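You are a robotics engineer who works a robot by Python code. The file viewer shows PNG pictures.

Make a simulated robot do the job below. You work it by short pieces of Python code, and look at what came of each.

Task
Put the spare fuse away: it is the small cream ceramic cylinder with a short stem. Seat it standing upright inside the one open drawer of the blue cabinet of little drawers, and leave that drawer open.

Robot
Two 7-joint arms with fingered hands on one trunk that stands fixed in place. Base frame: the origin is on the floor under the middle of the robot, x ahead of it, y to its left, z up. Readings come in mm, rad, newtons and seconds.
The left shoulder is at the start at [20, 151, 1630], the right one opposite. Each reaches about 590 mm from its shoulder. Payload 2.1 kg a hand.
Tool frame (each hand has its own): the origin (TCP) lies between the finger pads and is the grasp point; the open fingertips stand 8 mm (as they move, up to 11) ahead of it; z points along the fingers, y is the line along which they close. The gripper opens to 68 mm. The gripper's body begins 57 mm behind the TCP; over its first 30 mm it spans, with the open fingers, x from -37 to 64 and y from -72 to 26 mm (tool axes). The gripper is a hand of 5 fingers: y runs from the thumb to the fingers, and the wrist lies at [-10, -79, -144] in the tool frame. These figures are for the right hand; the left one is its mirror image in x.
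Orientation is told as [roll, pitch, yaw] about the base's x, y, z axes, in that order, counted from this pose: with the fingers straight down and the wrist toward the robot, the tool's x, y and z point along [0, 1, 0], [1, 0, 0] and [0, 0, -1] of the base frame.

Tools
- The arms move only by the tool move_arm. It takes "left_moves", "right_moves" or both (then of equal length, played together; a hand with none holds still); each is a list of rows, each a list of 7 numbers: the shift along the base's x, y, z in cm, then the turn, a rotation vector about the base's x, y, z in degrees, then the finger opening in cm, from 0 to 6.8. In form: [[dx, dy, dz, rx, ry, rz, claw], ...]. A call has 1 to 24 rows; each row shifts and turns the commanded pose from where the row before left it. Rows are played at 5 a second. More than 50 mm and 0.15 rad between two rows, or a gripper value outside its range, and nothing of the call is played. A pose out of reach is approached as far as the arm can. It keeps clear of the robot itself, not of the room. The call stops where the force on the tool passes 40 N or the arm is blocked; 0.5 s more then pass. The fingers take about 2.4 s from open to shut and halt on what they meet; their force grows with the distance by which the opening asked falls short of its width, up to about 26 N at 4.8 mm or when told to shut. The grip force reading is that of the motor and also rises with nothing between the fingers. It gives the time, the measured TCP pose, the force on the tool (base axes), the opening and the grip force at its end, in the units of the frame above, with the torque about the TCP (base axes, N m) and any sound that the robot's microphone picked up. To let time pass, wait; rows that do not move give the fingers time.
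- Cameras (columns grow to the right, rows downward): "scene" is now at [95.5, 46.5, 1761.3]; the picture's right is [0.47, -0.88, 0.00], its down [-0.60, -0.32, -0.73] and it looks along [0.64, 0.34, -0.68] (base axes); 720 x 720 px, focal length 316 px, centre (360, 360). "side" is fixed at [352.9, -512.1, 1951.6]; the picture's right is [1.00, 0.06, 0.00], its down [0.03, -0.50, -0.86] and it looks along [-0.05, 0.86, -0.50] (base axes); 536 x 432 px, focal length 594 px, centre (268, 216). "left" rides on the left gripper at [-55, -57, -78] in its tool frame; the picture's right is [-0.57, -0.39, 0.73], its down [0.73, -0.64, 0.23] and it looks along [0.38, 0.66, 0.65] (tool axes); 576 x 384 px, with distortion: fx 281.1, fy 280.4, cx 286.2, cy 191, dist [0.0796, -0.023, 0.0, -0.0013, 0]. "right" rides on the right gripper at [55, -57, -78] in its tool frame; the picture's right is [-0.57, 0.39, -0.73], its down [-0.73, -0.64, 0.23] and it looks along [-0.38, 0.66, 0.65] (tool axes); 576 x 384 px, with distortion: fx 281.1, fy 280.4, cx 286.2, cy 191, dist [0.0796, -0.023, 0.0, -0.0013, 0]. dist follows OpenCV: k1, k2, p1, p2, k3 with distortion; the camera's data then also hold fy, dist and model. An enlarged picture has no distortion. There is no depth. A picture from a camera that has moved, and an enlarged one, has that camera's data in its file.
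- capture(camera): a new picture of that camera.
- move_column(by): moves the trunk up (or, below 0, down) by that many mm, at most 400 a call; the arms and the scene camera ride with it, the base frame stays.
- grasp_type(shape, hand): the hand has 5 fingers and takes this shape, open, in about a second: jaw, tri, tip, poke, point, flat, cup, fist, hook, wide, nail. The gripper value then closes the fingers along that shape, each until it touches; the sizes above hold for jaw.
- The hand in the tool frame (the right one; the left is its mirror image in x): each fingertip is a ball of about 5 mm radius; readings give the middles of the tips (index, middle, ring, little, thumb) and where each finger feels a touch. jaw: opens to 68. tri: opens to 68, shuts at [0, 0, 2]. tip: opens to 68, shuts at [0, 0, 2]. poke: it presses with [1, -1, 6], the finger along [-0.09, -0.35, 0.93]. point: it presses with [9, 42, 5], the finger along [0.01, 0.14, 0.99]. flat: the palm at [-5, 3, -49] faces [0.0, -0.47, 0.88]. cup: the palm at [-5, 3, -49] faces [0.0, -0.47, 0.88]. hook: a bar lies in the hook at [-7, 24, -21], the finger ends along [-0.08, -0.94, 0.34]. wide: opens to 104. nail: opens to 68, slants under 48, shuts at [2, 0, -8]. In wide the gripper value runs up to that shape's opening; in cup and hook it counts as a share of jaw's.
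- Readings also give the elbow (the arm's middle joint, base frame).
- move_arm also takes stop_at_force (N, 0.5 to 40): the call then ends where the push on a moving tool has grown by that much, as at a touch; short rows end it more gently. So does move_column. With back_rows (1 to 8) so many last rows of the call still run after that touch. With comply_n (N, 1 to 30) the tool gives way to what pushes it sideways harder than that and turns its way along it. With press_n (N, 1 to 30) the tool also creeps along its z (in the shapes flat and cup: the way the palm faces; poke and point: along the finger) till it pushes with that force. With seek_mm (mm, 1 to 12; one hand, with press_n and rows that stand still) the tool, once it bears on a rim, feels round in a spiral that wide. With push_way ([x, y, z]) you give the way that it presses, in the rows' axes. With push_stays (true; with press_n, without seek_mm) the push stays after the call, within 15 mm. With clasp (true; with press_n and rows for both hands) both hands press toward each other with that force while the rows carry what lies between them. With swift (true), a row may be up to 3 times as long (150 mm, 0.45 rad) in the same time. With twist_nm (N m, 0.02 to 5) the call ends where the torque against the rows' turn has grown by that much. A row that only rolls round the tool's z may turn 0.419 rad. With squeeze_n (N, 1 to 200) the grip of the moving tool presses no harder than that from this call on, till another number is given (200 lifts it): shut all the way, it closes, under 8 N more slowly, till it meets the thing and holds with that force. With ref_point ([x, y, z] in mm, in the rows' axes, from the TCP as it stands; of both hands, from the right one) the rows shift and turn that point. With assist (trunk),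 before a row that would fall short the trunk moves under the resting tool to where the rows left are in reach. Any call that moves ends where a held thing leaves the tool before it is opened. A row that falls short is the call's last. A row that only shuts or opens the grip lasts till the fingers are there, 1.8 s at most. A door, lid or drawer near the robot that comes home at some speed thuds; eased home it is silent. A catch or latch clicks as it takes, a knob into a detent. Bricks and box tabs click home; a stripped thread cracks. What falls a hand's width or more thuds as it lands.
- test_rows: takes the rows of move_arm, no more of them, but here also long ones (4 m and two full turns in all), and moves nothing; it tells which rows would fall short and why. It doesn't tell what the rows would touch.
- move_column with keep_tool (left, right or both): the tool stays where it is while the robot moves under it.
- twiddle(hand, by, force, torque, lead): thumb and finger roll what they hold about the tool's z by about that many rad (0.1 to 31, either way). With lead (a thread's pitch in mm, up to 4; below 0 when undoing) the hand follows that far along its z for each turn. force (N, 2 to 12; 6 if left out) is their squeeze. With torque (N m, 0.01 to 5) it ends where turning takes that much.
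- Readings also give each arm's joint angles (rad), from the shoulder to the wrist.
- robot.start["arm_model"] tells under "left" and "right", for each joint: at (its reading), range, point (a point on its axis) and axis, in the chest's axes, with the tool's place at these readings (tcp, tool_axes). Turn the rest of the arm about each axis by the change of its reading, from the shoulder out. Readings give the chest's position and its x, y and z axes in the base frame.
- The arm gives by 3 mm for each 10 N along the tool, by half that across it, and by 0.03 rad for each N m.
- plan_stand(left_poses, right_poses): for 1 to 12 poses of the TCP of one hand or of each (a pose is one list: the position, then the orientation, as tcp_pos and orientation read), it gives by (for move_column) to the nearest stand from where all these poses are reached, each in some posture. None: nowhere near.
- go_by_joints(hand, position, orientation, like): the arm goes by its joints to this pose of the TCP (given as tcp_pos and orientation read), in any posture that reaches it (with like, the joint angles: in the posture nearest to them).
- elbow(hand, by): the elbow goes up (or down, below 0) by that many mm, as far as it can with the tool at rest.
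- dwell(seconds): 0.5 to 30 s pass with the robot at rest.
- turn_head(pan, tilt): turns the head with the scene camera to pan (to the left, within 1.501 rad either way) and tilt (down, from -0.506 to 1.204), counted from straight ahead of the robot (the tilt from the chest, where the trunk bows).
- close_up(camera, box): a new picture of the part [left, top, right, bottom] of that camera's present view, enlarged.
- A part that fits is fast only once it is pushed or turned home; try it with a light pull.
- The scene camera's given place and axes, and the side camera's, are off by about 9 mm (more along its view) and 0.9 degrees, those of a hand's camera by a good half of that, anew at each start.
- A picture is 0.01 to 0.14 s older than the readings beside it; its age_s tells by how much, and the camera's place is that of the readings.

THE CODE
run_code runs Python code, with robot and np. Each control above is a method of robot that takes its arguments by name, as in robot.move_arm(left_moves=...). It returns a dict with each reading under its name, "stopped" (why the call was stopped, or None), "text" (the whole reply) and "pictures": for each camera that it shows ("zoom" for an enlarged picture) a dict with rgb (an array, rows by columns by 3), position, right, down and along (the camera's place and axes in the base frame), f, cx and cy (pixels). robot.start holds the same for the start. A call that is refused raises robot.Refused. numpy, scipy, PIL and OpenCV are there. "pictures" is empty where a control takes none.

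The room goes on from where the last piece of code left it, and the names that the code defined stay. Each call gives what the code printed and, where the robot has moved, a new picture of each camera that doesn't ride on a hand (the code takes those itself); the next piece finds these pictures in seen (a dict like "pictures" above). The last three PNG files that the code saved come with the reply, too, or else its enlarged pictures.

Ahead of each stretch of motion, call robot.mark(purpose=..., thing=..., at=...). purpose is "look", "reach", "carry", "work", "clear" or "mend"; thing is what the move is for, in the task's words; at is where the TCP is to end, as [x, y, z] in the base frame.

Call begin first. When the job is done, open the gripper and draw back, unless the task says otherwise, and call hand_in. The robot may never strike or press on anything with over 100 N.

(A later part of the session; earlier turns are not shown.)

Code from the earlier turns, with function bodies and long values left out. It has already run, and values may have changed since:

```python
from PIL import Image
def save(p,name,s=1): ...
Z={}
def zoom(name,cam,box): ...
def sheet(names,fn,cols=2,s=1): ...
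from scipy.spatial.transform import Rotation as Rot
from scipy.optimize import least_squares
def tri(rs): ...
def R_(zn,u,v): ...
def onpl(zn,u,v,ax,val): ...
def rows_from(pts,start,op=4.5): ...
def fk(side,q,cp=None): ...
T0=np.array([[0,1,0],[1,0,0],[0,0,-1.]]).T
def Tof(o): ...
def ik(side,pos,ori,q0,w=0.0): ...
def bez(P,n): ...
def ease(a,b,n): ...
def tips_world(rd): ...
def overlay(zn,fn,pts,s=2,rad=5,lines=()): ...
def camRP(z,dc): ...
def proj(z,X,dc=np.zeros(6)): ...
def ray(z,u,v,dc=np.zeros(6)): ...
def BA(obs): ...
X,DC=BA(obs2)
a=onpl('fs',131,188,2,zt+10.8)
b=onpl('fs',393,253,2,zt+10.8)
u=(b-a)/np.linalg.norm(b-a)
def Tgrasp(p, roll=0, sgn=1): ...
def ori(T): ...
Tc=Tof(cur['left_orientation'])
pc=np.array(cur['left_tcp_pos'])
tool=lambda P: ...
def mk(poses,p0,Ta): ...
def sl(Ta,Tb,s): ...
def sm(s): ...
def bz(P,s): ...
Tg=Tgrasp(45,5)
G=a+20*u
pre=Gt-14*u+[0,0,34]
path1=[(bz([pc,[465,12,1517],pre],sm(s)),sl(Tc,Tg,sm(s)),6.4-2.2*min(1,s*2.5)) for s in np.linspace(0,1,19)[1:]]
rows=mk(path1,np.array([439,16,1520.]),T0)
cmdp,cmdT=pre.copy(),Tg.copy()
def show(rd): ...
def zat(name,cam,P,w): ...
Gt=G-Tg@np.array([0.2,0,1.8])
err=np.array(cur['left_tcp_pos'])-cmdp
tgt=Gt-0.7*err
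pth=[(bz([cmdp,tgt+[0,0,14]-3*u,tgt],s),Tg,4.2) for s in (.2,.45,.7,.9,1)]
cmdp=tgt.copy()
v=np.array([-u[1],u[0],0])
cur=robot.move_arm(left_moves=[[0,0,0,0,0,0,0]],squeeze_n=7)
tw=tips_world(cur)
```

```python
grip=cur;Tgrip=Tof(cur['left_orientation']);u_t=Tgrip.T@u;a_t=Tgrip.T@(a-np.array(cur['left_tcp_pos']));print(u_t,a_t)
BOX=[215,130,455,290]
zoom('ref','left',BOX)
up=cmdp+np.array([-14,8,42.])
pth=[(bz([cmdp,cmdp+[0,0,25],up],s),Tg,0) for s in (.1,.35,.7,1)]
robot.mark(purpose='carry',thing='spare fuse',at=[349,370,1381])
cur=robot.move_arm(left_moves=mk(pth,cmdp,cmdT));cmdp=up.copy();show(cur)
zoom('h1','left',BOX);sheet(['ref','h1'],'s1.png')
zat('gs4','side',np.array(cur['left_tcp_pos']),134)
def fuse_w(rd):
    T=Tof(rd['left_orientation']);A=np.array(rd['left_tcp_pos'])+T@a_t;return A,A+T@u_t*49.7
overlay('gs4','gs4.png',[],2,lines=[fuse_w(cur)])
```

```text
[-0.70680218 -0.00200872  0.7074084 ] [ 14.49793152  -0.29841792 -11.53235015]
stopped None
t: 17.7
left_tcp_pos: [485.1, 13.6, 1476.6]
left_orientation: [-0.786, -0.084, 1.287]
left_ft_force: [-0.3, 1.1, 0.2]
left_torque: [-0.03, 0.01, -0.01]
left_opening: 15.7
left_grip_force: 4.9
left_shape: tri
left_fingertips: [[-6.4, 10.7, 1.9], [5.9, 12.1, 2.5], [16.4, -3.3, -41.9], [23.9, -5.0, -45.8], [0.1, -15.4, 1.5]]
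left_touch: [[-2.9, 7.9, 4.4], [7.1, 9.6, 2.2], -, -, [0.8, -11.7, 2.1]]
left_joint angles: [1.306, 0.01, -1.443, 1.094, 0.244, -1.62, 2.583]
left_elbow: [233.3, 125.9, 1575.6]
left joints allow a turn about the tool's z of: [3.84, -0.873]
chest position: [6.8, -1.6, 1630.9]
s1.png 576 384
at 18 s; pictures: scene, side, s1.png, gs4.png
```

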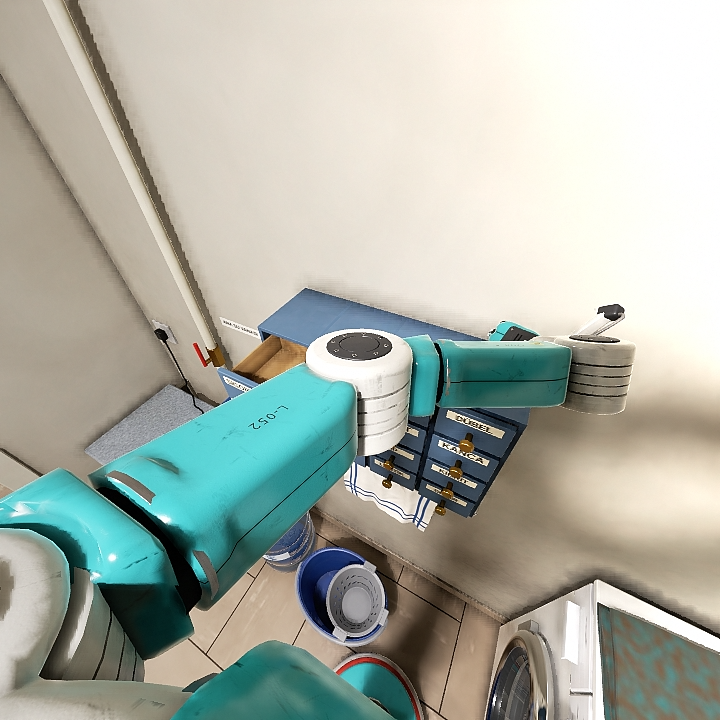

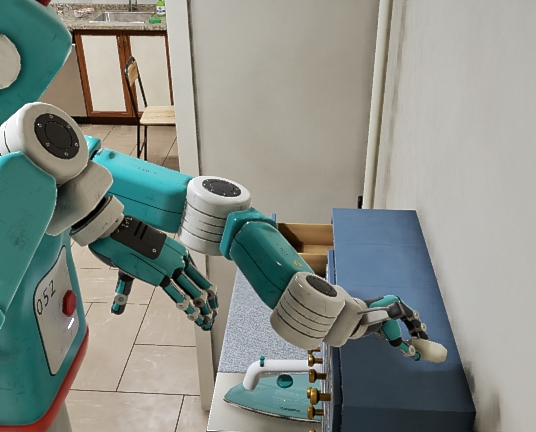

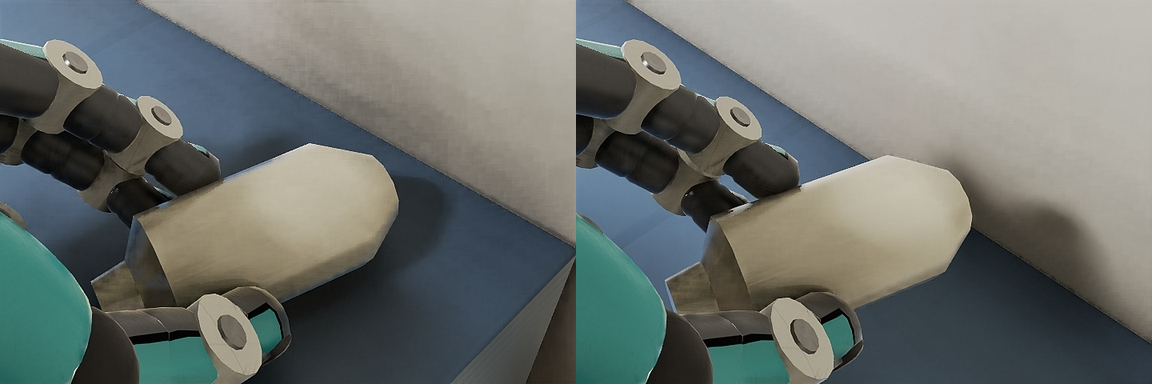

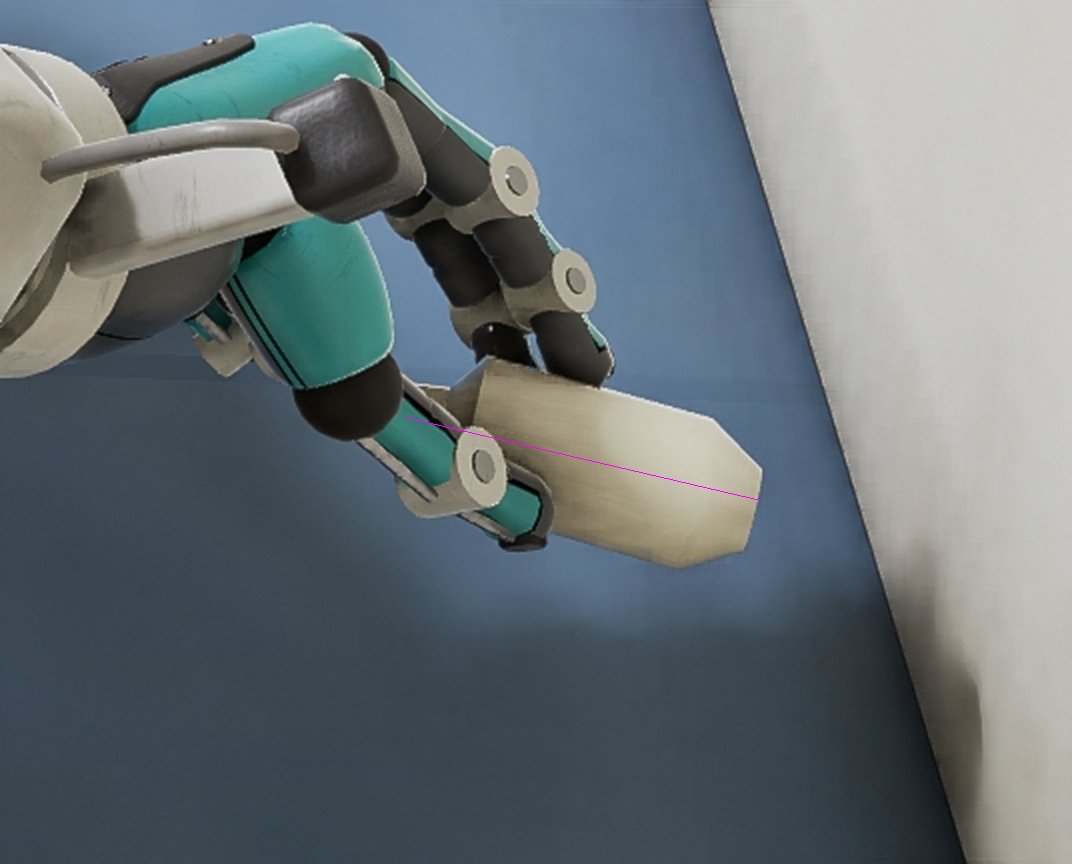

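```python
Tp=Tof([np.radians(43),0,0]);over=np.array([349,372,1464.])
def ez(s): # trapezoid speed
    k=.22;s=np.clip(s,0,1)
    return (s*s/(2*k) if s<k else (1-k-(1-s)**2/(2*k) if s>1-k else s-k/2))/(1-k)
path2=[(bz([cmdp,[445,90,1520],[425,330,1505],[349,372,1495],over],ez(s)),sl(Tg,Tp,ez(s*1.08)),0) for s in np.linspace(0,1,25)[1:]]
rows=mk(path2,cmdp,cmdT)
HP=np.array([[-61,-67,-93],[33,16,-25],[38,20,-55],[10,-79,-144],a_t+49.7*u_t,[-8,-23,-48]])
W=np.array([p+HP@T.T for p,T,_ in path2]);print(W[:,:,0].max(0).round(),W[:,:,2].min(0).round())
print(max(np.linalg.norm(np.radians(x[3:6])) for x in rows),max(np.linalg.norm(x[:3]) for x in rows))
t=robot.test_rows(left_moves=rows)['text'];print(t)
if 'fall short' not in t and W[:,0,0].max()<510:
    robot.mark(purpose='carry',thing='spare fuse',at=[349,372,1381])
    cur=robot.move_arm(left_moves=rows);cmdp,cmdT=over.copy(),Tp.copy();show(cur)
    zoom('h2','left',BOX);sheet(['h1','h2'],'s1.png')
    zat('gs5','side',np.array(cur['left_tcp_pos'])+[0,0,-30],134);zat('gc5','scene',np.array(cur['left_tcp_pos'])+[0,0,-30],130)
    overlay('gs5','gs5.png',[],2,lines=[fuse_w(cur)]);overlay('gc5','gc5.png',[],1.2,lines=[fuse_w(cur)])
```

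```text
[441. 449. 426. 355. 514. 450.] [1490. 1473. 1491. 1565. 1433. 1494.]
0.10795728021571115 3.085468652583207
every row is in reach
left fingertips at the last pose, as now bent (base frame): [[360.0, 369.0, 1458.0], [361.0, 378.0, 1466.0], [345.0, 355.0, 1505.0], [344.0, 358.0, 1514.0], [334.0, 373.0, 1462.0]]
stopped None
t: 23.4
left_tcp_pos: [348.8, 372.6, 1463.4]
left_orientation: [0.749, -0.002, 0.002]
left_ft_force: [0.1, 0.2, -0.6]
left_torque: [0.0, 0.01, -0.02]
left_opening: 15.7
left_grip_force: 5.6
left_shape: tri
left_fingertips: [[-6.4, 10.7, 1.9], [6.2, 11.4, 2.6], [16.4, -3.3, -41.9], [23.9, -5.0, -45.8], [0.0, -15.5, 2.3]]
left_touch: [[-4.5, 9.1, 3.1], [6.8, 8.4, 1.7], -, -, [-0.2, -12.3, 3.5]]
left_joint angles: [1.463, 1.386, -1.691, 1.918, 0.492, -1.215, 0.581]
left_elbow: [83.0, 360.5, 1620.9]
left joints allow a turn about the tool's z of: [2.269, -2.967]
chest position: [5.0, 2.0, 1630.1]
s1.png 576 384
at 23 s; pictures: scene, side, s1.png, gs5.png, gc5.png
```

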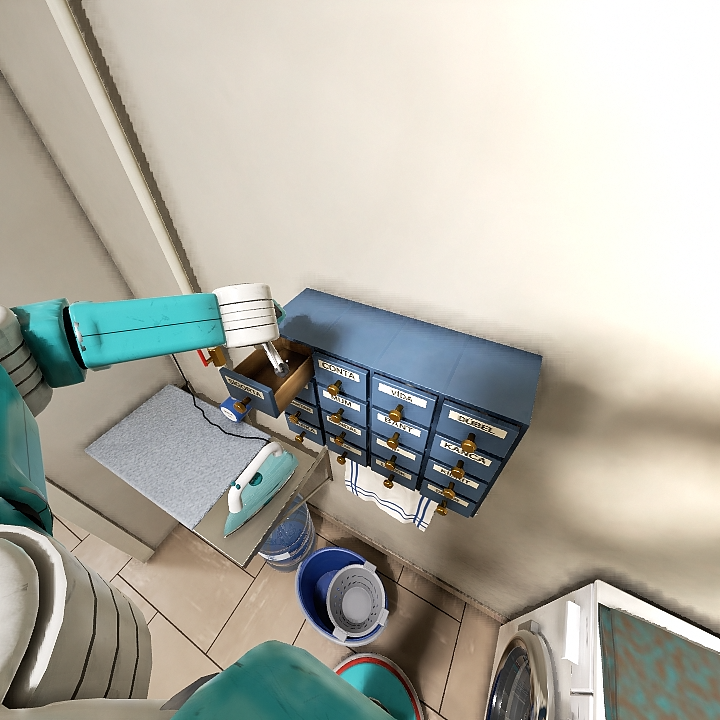

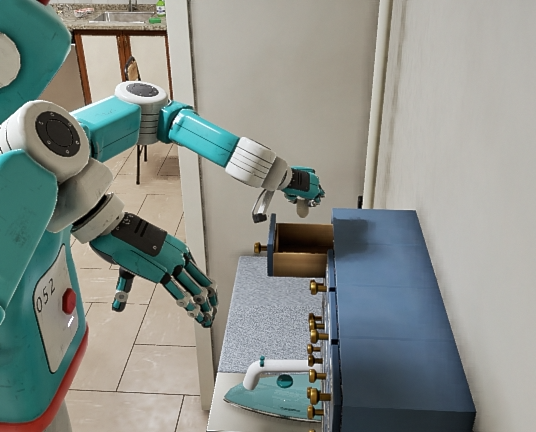

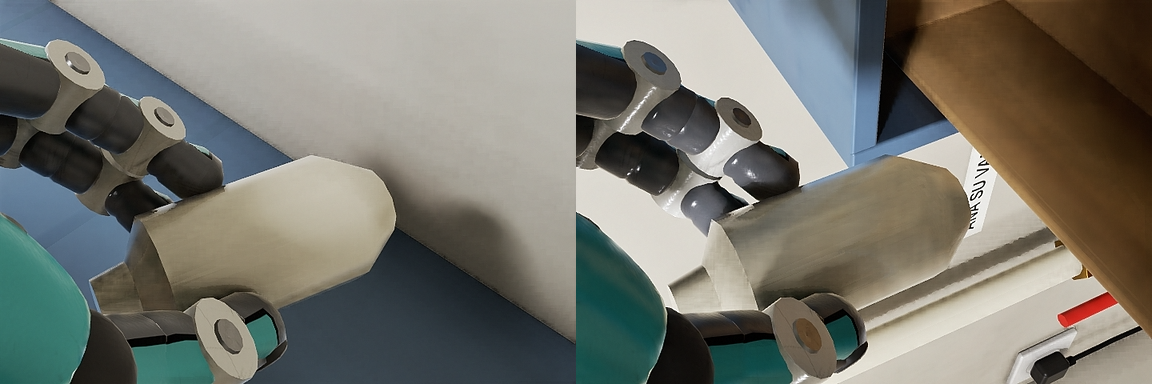

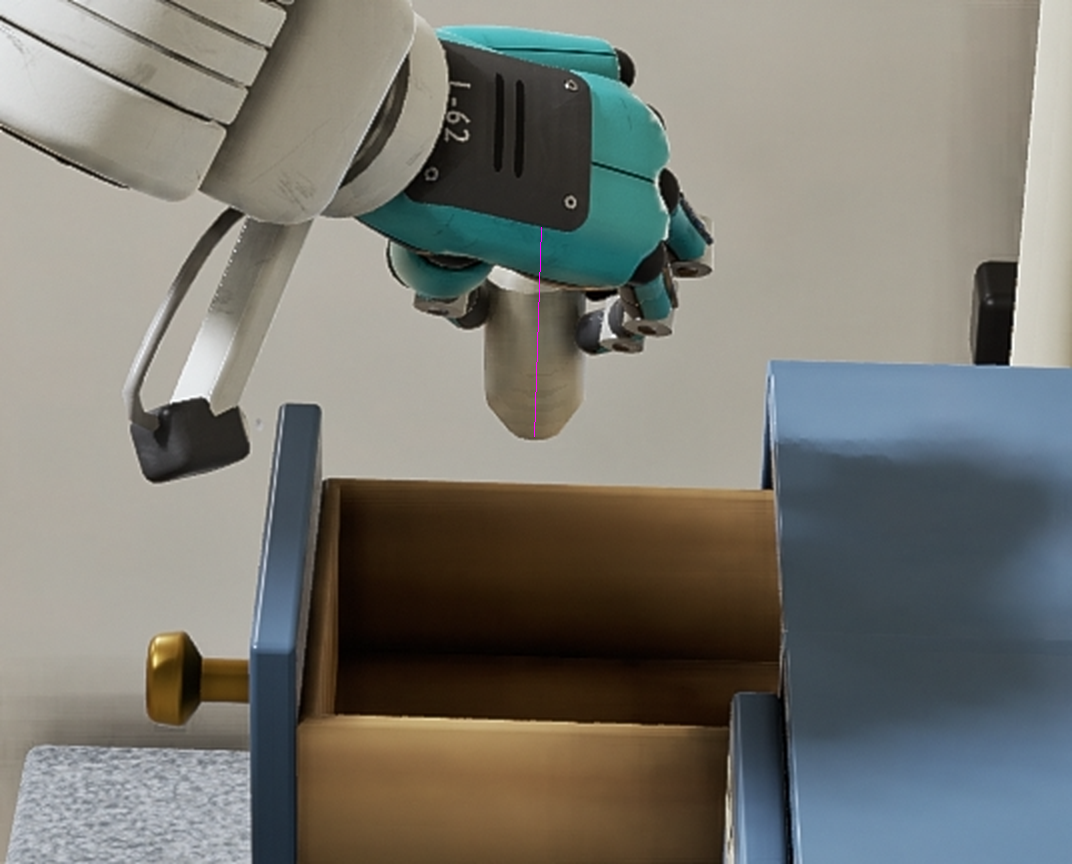

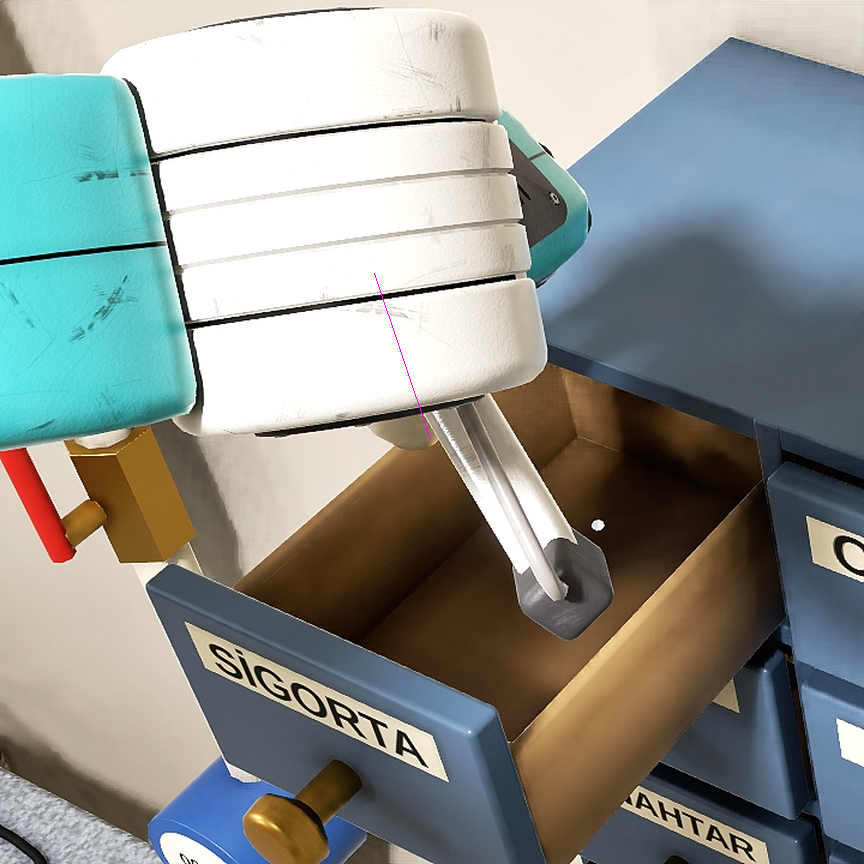

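```python
def crop(n,fn,box=(70,120,420,340),s=4):
    Image.fromarray(Z[n]['rgb'].astype(np.uint8)).crop(box).resize(((box[2]-box[0])*s,(box[3]-box[1])*s),Image.BICUBIC).save(fn)
crop('ref','a.png');crop('h2','b.png')
p=robot.capture(camera='left')['pictures']['left'];save(p,'l.png',2)
```

```text
at 23 s; pictures: a.png, b.png, l.png
```

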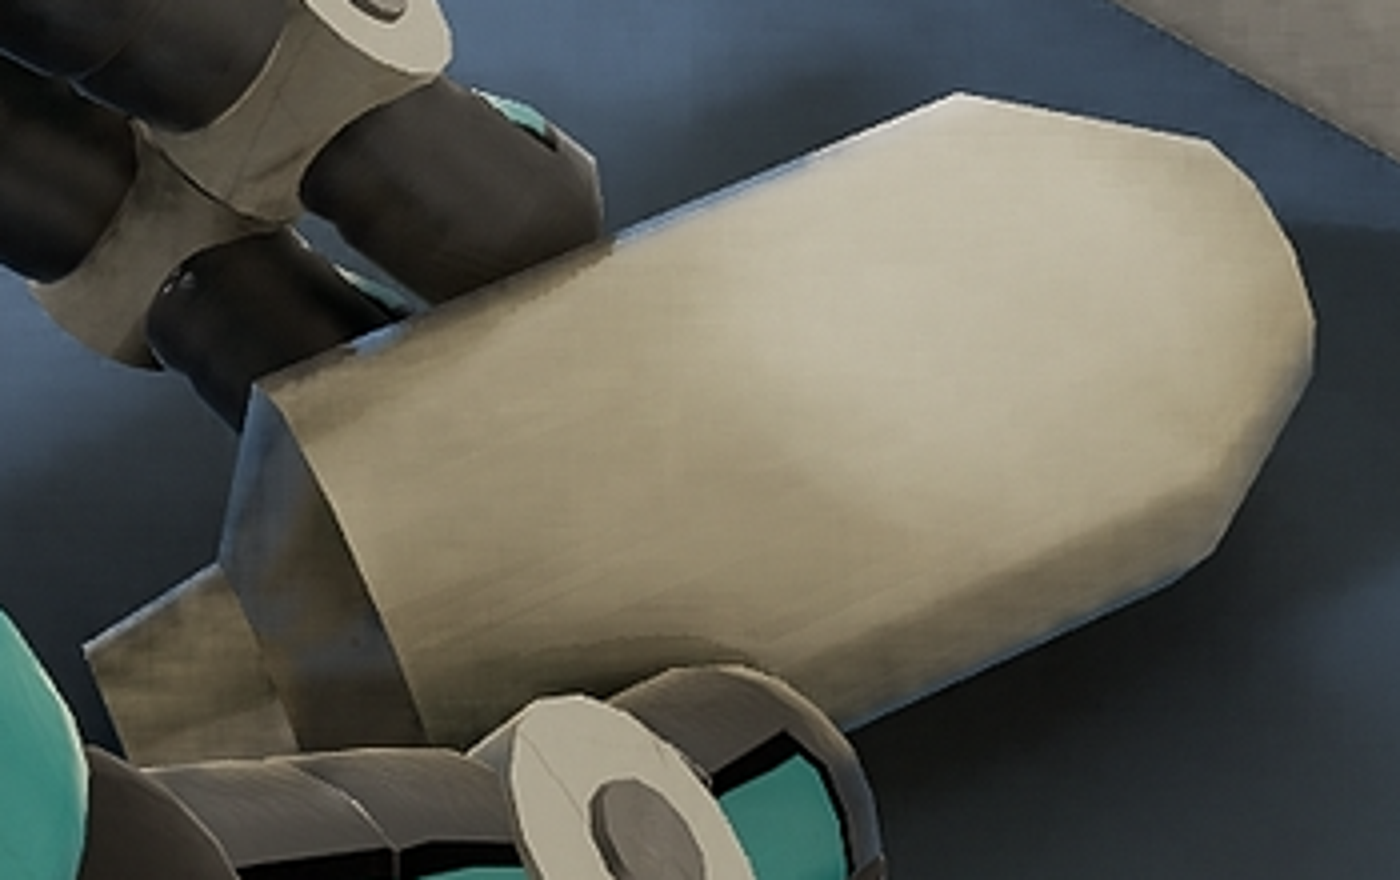

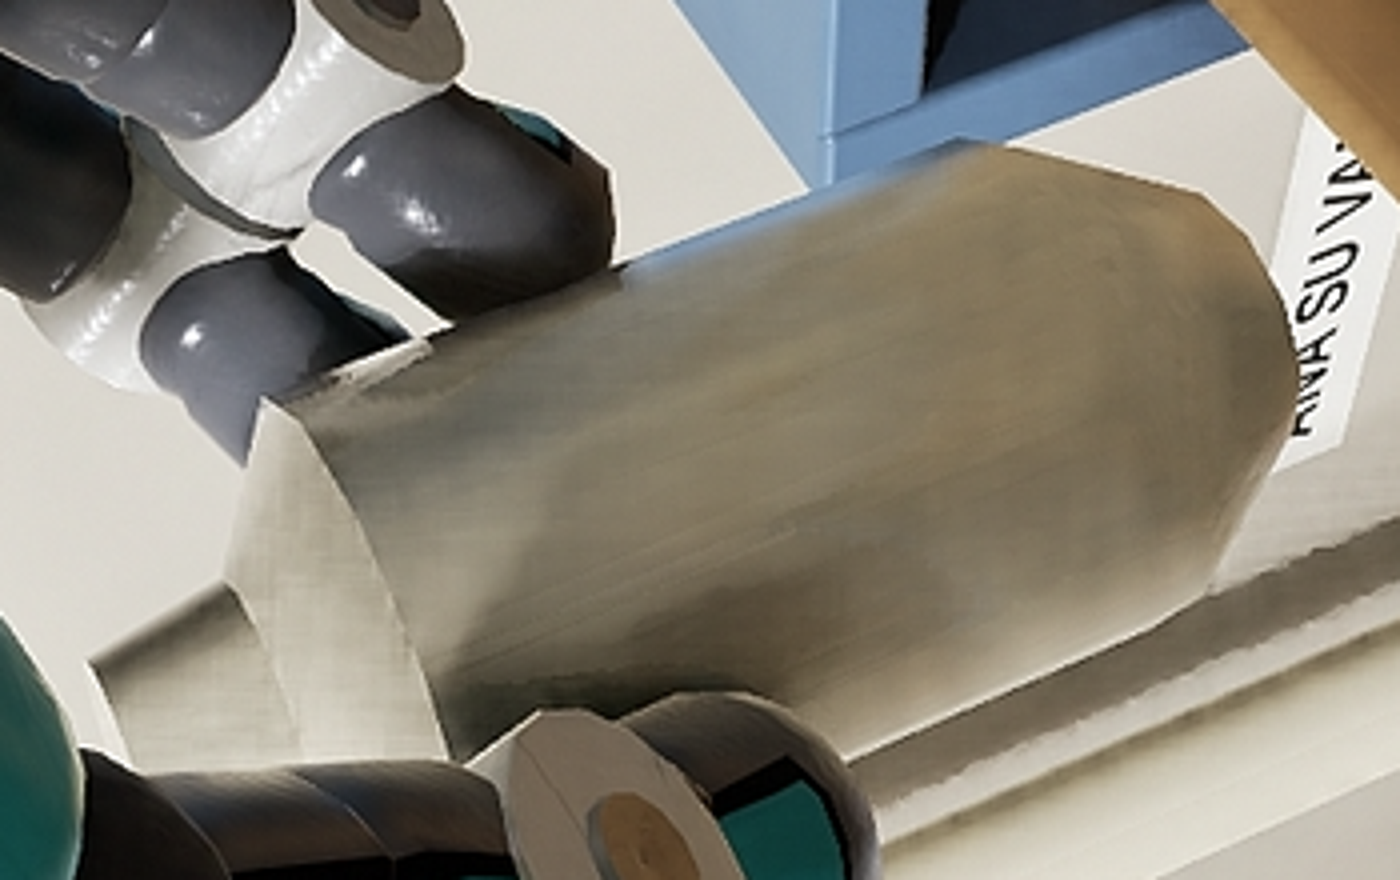

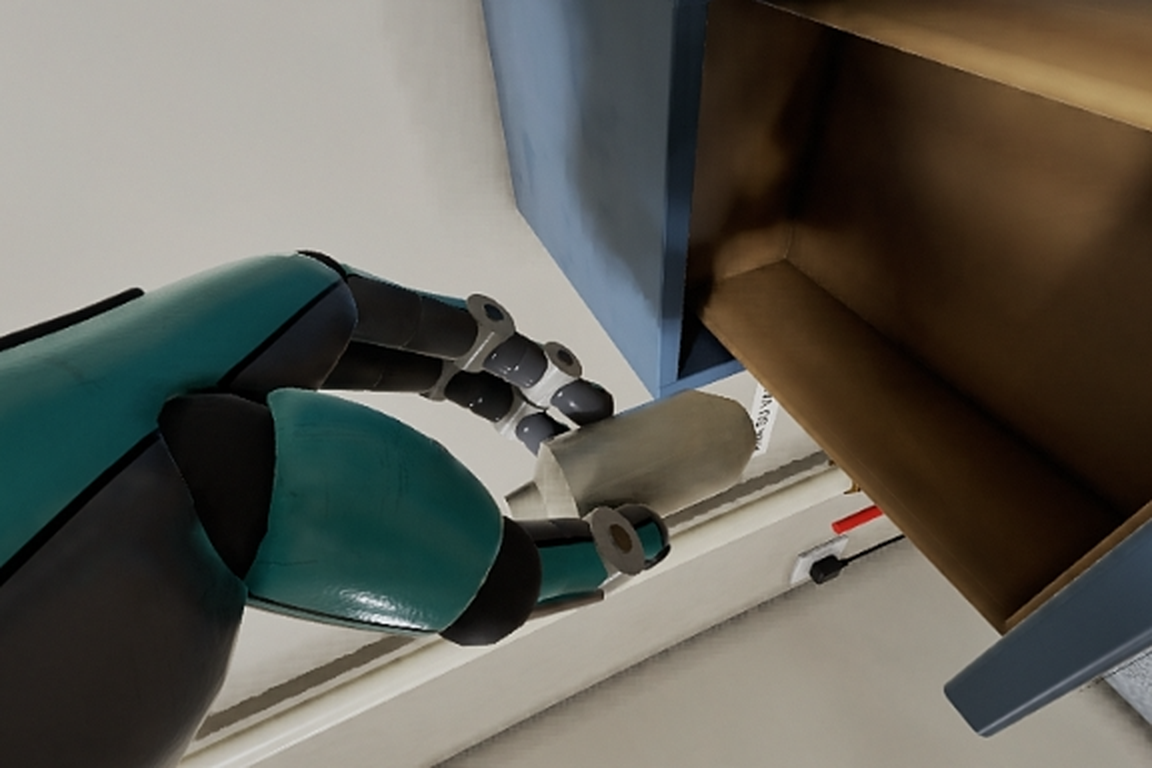

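```python
prof=np.array([(0,3.9),(6.2,4.9),(10.2,10.9),(41,10.9),(49.8,6.3)])
ring=[0,1,2,2,2,2,3,4,4,4,3,3]
pa=np.array([(84,648),(218,563),(253,384),(279,403),(336,514),(395,660),(958,92),(1209,141),(1253,182),(1316,325),(1213,551),(1172,581)])/4+[70,120]
pb=np.array([(90,663),(226,580),(262,398),(297,417),(358,517),(418,665),(960,138),(1200,192),(1245,235),(1300,378),(1208,592),(1163,623)])/4+[70,120]
def toolcam(zn,rd):
    R,c=camRP(Z[zn],DC['left']*np.array([1,.7,1,1,1,1]));T=Tof(rd['left_orientation']);return R@T,T.T@(c-np.array(rd['left_tcp_pos']))
Rc,cc=toolcam('ref',grip);zr=Z['ref']
th=np.linspace(0,2*np.pi,1440)
def axis(x): 
    e1=np.array([0,1.,0]);e2=np.cross(u_t,e1);d=u_t+x[3]*e1+x[4]*e2;return a_t+x[:3],d/np.linalg.norm(d)
def res(x,pts,pf):
    A,d=axis(x);e1=np.cross(d,[0,1,0]);e1/=np.linalg.norm(e1);e2=np.cross(d,e1);o=[]
    for k,p in zip(ring,pts):
        C=A+d*pf[k,0]+pf[k,1]*(np.outer(np.cos(th),e1)+np.outer(np.sin(th),e2));q=(C-cc)@Rc.T
        dist=np.linalg.norm(q,axis=1);q=q[dist<dist.mean()+.35*pf[k,1]]
        uv=q[:,:2]/q[:,2:]*zr['f']+[zr['cx'],zr['cy']];dd=uv-p;o+=list(dd[np.argmin((dd**2).sum(1))])
    return np.array(o)
def f(x):
    pf=prof+x[10:].reshape(5,2)
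    return np.r_[res(x[:5],pa,pf)/.7,res(x[5:10],pb,pf)/.7,x[3:5]/.012,x[:3]/3,x[10:]/np.tile([1,.3],5)]
s=least_squares(f,np.zeros(20)+1e-3,diff_step=None,x_scale=np.r_[[1,1,1,.02,.02]*2,np.ones(10)],max_nfev=300)
print(s.cost,s.x.round(3))
A0,d0=axis(s.x[:5]);A1,d1=axis(s.x[5:10]);Tn=Tof(cur['left_orientation'])
print('ref',Tn@d0,'now',Tn@d1,np.degrees((Tn@d1)[:2]),'foot',Tn@(A1+49.8*d1),Tn@(A0+49.8*d0))
# side view: tilt in x
for uv in ((486,300),(485,400),(584,300),(582,402)): print(onpl('gs5',uv[0]/2,uv[1]/2,1,373).round(1))
print('foot centre x',onpl('gs5',534/2,430/2,1,373).round(1))
print('cam housing',tri([R_('gs5',190/2,440/2),R_('gc5',563/1.2,586/1.2)]).round(1))
```

```text
2.726630111070135 [ 0.214  0.041  0.791 -0.007 -0.001 -0.049 -1.299  0.238  0.023 -0.082 -0.001  0.018 -0.349  0.012 -0.217 -0.204  0.983  0.012 -0.37  -0.071]
ref [-0.00713286 -0.03499641 -0.99936198] now [ 0.02245608  0.04619369 -0.99868006] [1.28663884 2.64670375] foot [ -0.52093065   5.18884699 -31.62762928] [ -0.65482731   1.71736993 -31.88410651]
[ 337.3  373.  1465.3]
[ 337.6  373.  1440.9]
[ 357.9  373.  1466. ]
[ 358.3  373.  1441.2]
foot centre x [ 348.2  373.  1433.9]
cam housing [ 282.9  266.5 1491. ]
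at 23 s; pictures: none, as the robot has not moved
```

```python
dw=cmdT@d1;ax=np.cross(dw,[0,0,-1]);Tq=Rot.from_rotvec(ax/np.linalg.norm(ax)*np.arcsin(np.linalg.norm(ax))).as_matrix()@cmdT
low=np.array([345,369,1389.])
pth=[(bz([cmdp,[345,369,1440],low],ez(s)),sl(cmdT,Tq,min(1,s*1.6)),0) for s in np.linspace(0,1,10)[1:]]
robot.mark(purpose='carry',thing='spare fuse',at=[345,369,1381])
cur=robot.move_arm(left_moves=mk(pth,cmdp,cmdT));cmdp,cmdT=low.copy(),Tq.copy();show(cur)
zoom('h3','left',BOX)
if cur['stopped'] is None and np.linalg.norm(cur['left_ft_force'])<2.5:
    cur=robot.move_arm(left_moves=[[0,0,-.15,0,0,0,0]]*2+[[0,0,-.1,0,0,0,0]]*9,stop_at_force=2.0);show(cur)
zoom('h4','left',BOX);sheet(['h3','h4'],'s1.png')
p=robot.capture(camera='left')['pictures']['left'];save(p,'l.png',2)
zat('gs6','side',np.array(cur['left_tcp_pos'])+[-10,0,20],134);save(Z['gs6'],'gs6.png',2)
```

```text
stopped None
t: 25.5
left_tcp_pos: [345.2, 368.6, 1388.4]
left_orientation: [0.702, 0.022, 0.001]
left_ft_force: [0.0, -0.1, 0.0]
left_torque: [-0.01, 0.02, -0.01]
left_opening: 15.7
left_grip_force: 5.0
left_shape: tri
left_fingertips: [[-6.4, 10.7, 1.9], [6.2, 11.4, 2.6], [16.4, -3.3, -41.9], [23.9, -5.0, -45.8], [0.0, -15.5, 2.3]]
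left_touch: [[-3.4, 8.1, 2.7], [5.9, 8.7, 1.9], -, -, [0.2, -12.5, 2.4]]
left_joint angles: [1.365, 1.29, -1.878, 1.791, 0.354, -1.061, 0.829]
left_elbow: [99.9, 355.0, 1603.2]
left joints allow a turn about the tool's z of: [2.094, -2.443]
chest position: [4.7, 0.3, 1626.8]
stopped stopped in row 11 (left hand): the force on the tool changed by as much as was asked; the commanded pose now lies on the row's line, as far along as the tool got
t: 28.2
left_tcp_pos: [345.0, 368.1, 1380.7]
left_orientation: [0.702, 0.024, 0.001]
left_ft_force: [0.1, 1.2, 1.6]
left_torque: [-0.02, -0.01, -0.01]
left_opening: 16.1
left_grip_force: 5.8
left_shape: tri
left_fingertips: [[-6.4, 10.7, 1.9], [6.2, 11.3, 3.5], [16.0, -4.0, -42.2], [24.0, -4.4, -46.0], [-0.9, -15.1, 1.8]]
left_touch: [[-5.3, 8.0, 3.1], [5.1, 8.8, 1.8], -, -, [-0.9, -12.7, 1.8]]
left_joint angles: [1.335, 1.269, -1.88, 1.763, 0.333, -1.045, 0.859]
left_elbow: [103.0, 352.8, 1601.8]
left joints allow a turn about the tool's z of: [2.094, -2.269]
chest position: [3.9, 1.7, 1628.3]
stopped in row 11 (left hand): the force on the tool changed by as much as was asked; the commanded pose now lies on the row's line, as far along as the tool got
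s1.png 576 384
at 28 s; pictures: scene, side, s1.png, l.png, gs6.png
```

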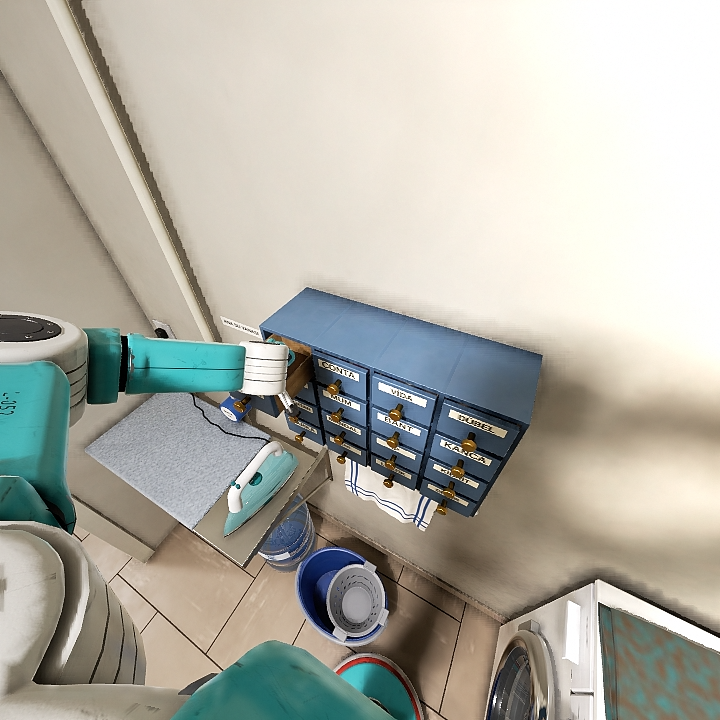

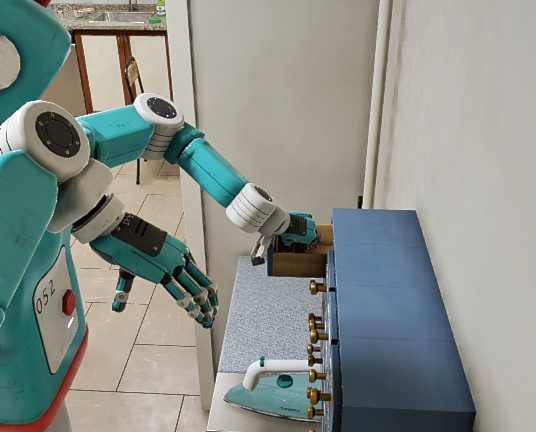

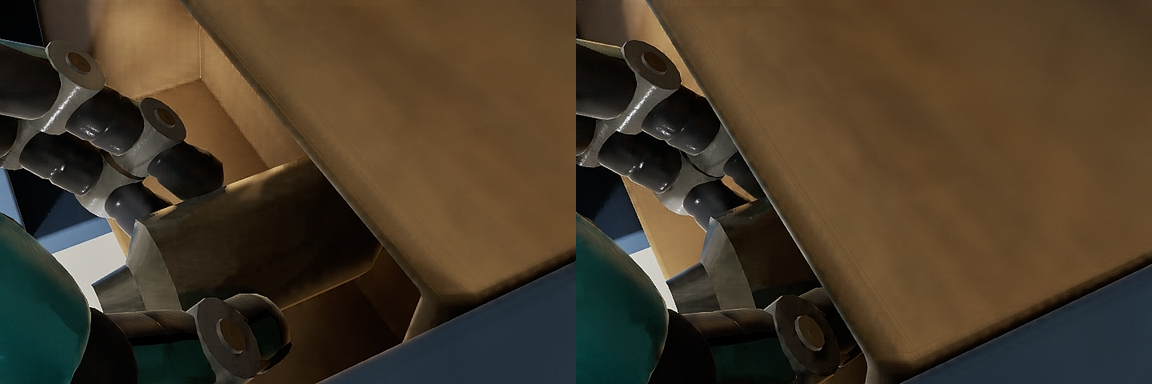

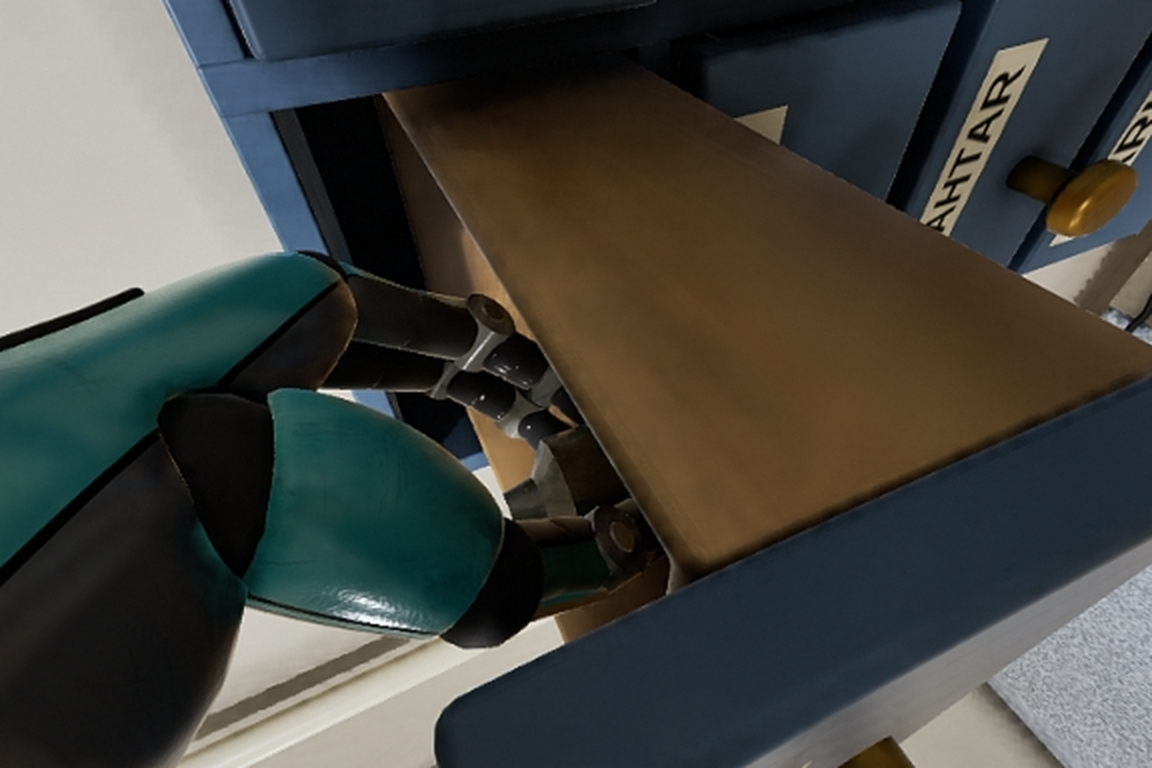

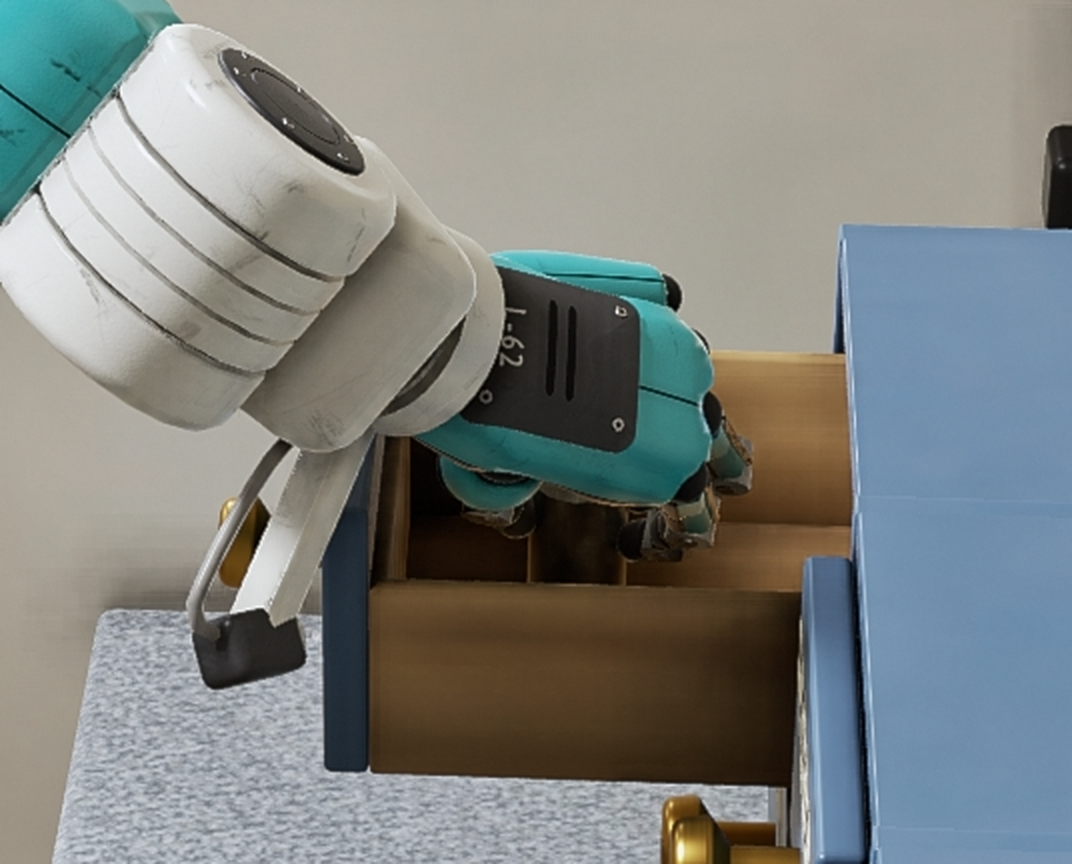

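```python
d=robot.dwell(seconds=0.5);mf=d.get('left_mean force',d['left_ft_force']);print(mf,d['left_tcp_pos'])
if mf[2]>0.2:
    robot.mark(purpose='clear',thing='spare fuse',at=[float(v) for v in cur['left_tcp_pos']])
    cur=robot.move_arm(left_moves=[[0,0,0,0,0,0,o] for o in (1.9,2.3,2.8,3.3,3.8)]);show(cur)
    zoom('h5','left',BOX);sheet(['h4','h5'],'s1.png')
    zat('gs7','side',np.array(cur['left_tcp_pos'])+[-10,0,20],134);save(Z['gs7'],'gs7.png',2)
```

```text
[-0.51, 0.41, 1.51] [345.2, 367.9, 1380.7]
stopped None
t: 30.7
left_tcp_pos: [345.2, 368.2, 1380.3]
left_orientation: [0.704, 0.021, 0.0]
left_ft_force: [0.9, 0.7, -0.2]
left_mean force: [0.01, 0.02, 0.47]
left_torque: [0.03, -0.03, 0.01]
left_opening: 36.8
left_grip_force: 0.0
left_shape: tri
left_fingertips: [[-5.2, 23.2, 2.2], [6.4, 23.3, 2.7], [16.2, -5.2, -37.1], [24.0, -5.2, -41.3], [0.3, -24.4, 2.3]]
left_joint angles: [1.333, 1.271, -1.88, 1.765, 0.332, -1.045, 0.86]
left_elbow: [103.4, 351.5, 1599.2]
left joints allow a turn about the tool's z of: [2.094, -2.269]
chest position: [4.4, 1.8, 1628.3]
s1.png 576 384
at 31 s; pictures: scene, side, s1.png, gs7.png
```

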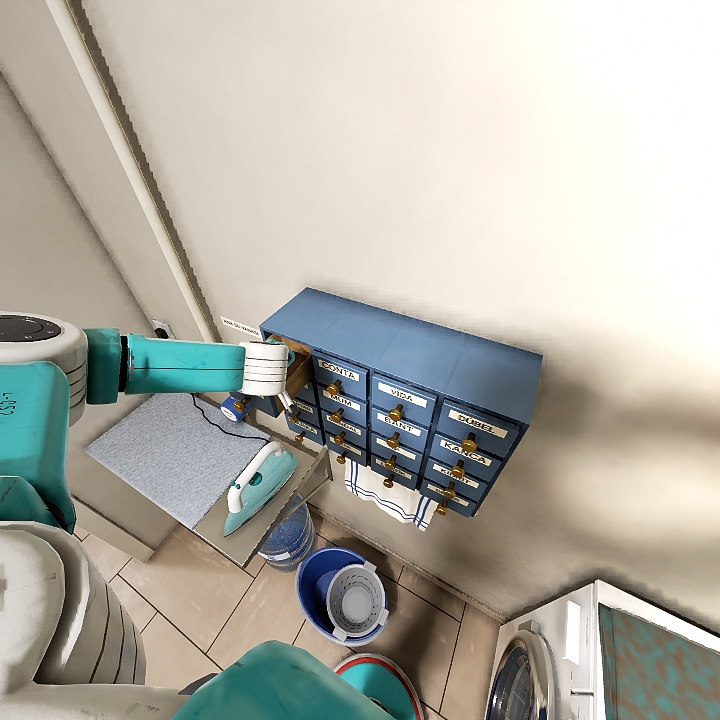

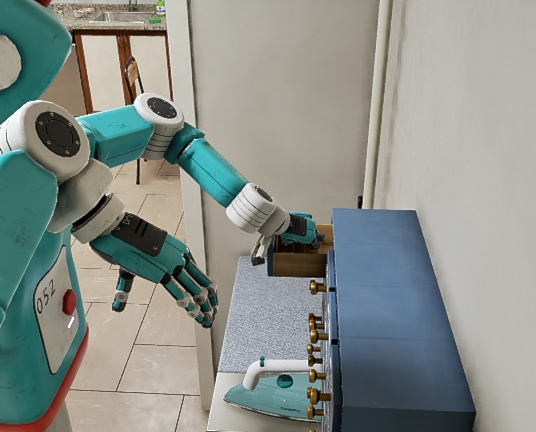

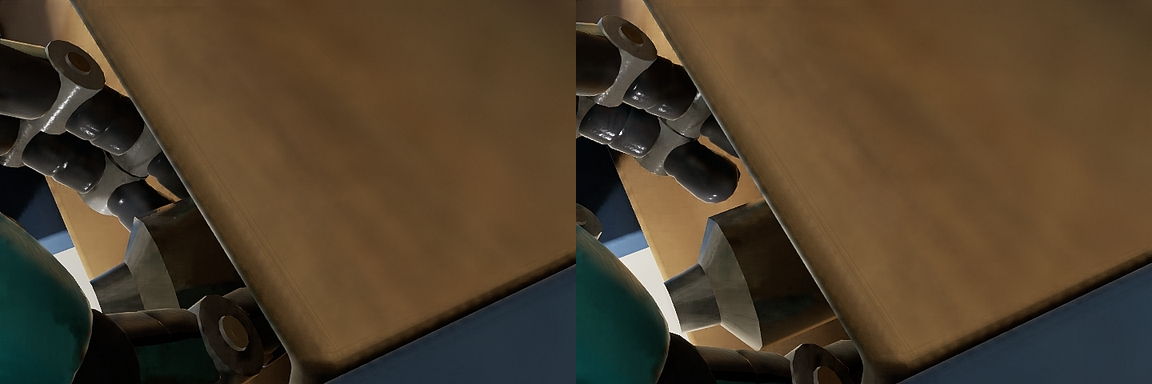

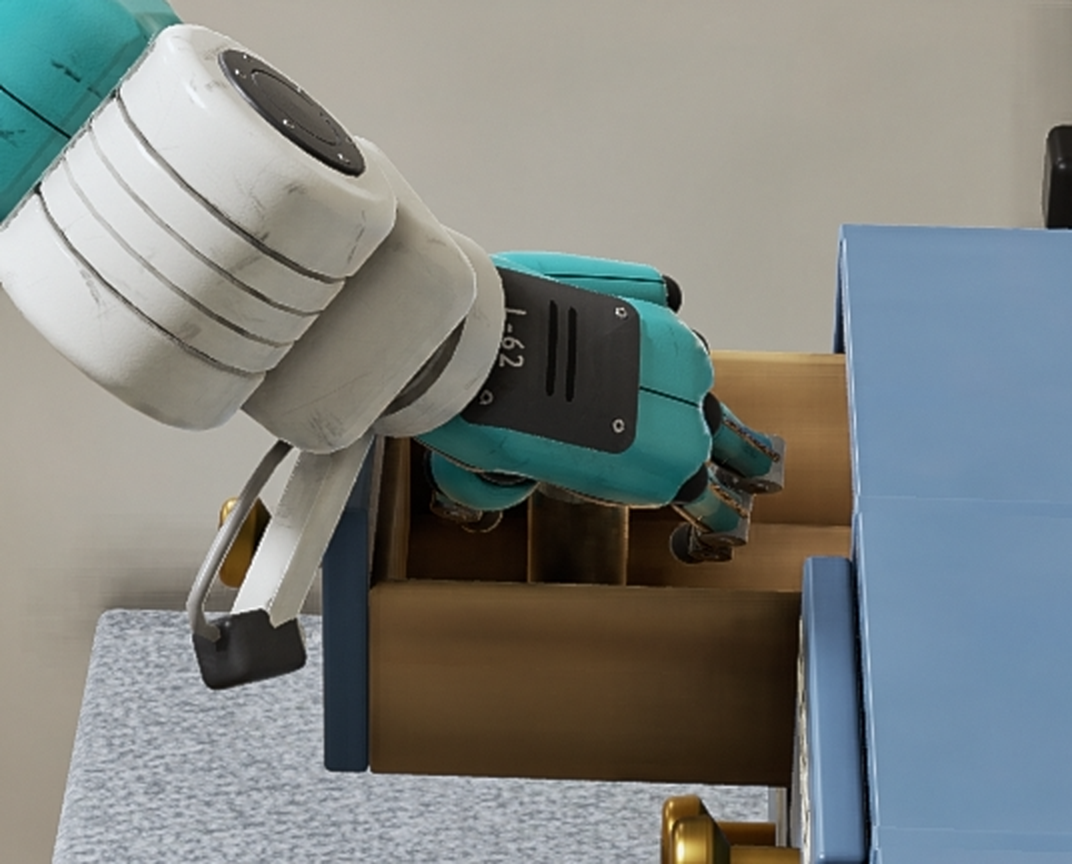

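```python
p0=np.array(cur['left_tcp_pos']);end=np.array([315,368,1530.])
pth=[]
for s_ in np.linspace(0,1,13)[1:]:
    P=bz([p0,p0+[0,0,55],p0+[0,0,90],p0+[0,0,120],end],ez(s_));pth.append((P,cmdT,float(3.8+3.0*np.clip((P[2]-1445)/60,0,1))))
rows=mk(pth,p0,cmdT)
t=robot.test_rows(left_moves=rows)['text'];print(t)
if 'fall short' not in t:
    robot.mark(purpose='clear',thing='spare fuse',at=[315,368,1530])
    cur=robot.move_arm(left_moves=rows);show(cur)
    zoom('e1','side',[245,190,365,300]);zoom('e2','scene',[210,310,330,430])
    save(Z['e1'],'e1.png',2);save(Z['e2'],'e2.png')
    p=robot.capture(camera='left')['pictures']['left'];save(p,'l.png',2)
```

```text
every row is in reach
left fingertips at the last pose, as now bent (base frame): [[338.0, 366.0, 1524.0], [338.0, 375.0, 1530.0], [311.0, 357.0, 1568.0], [311.0, 361.0, 1576.0], [291.0, 370.0, 1528.0]]
stopped None
t: 33.6
left_tcp_pos: [316.0, 367.1, 1528.0]
left_orientation: [0.704, 0.021, 0.0]
left_ft_force: [0.4, 0.0, -0.8]
left_torque: [0.05, 0.02, 0.01]
left_opening: 65.3
left_grip_force: 0.0
left_shape: tri
left_fingertips: [[-5.9, 36.8, 2.3], [5.7, 38.6, 3.4], [16.2, -5.2, -37.1], [24.0, -5.2, -41.3], [0.1, -38.8, 0.3]]
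left_joint angles: [1.669, 1.543, -1.585, 2.108, 0.747, -1.396, 0.365]
left_elbow: [49.8, 369.8, 1631.6]
left joints allow a turn about the tool's z of: [3.316, -1.047]
chest position: [3.8, 1.9, 1628.3]
at 34 s; pictures: scene, side, e1.png, e2.png, l.png
```

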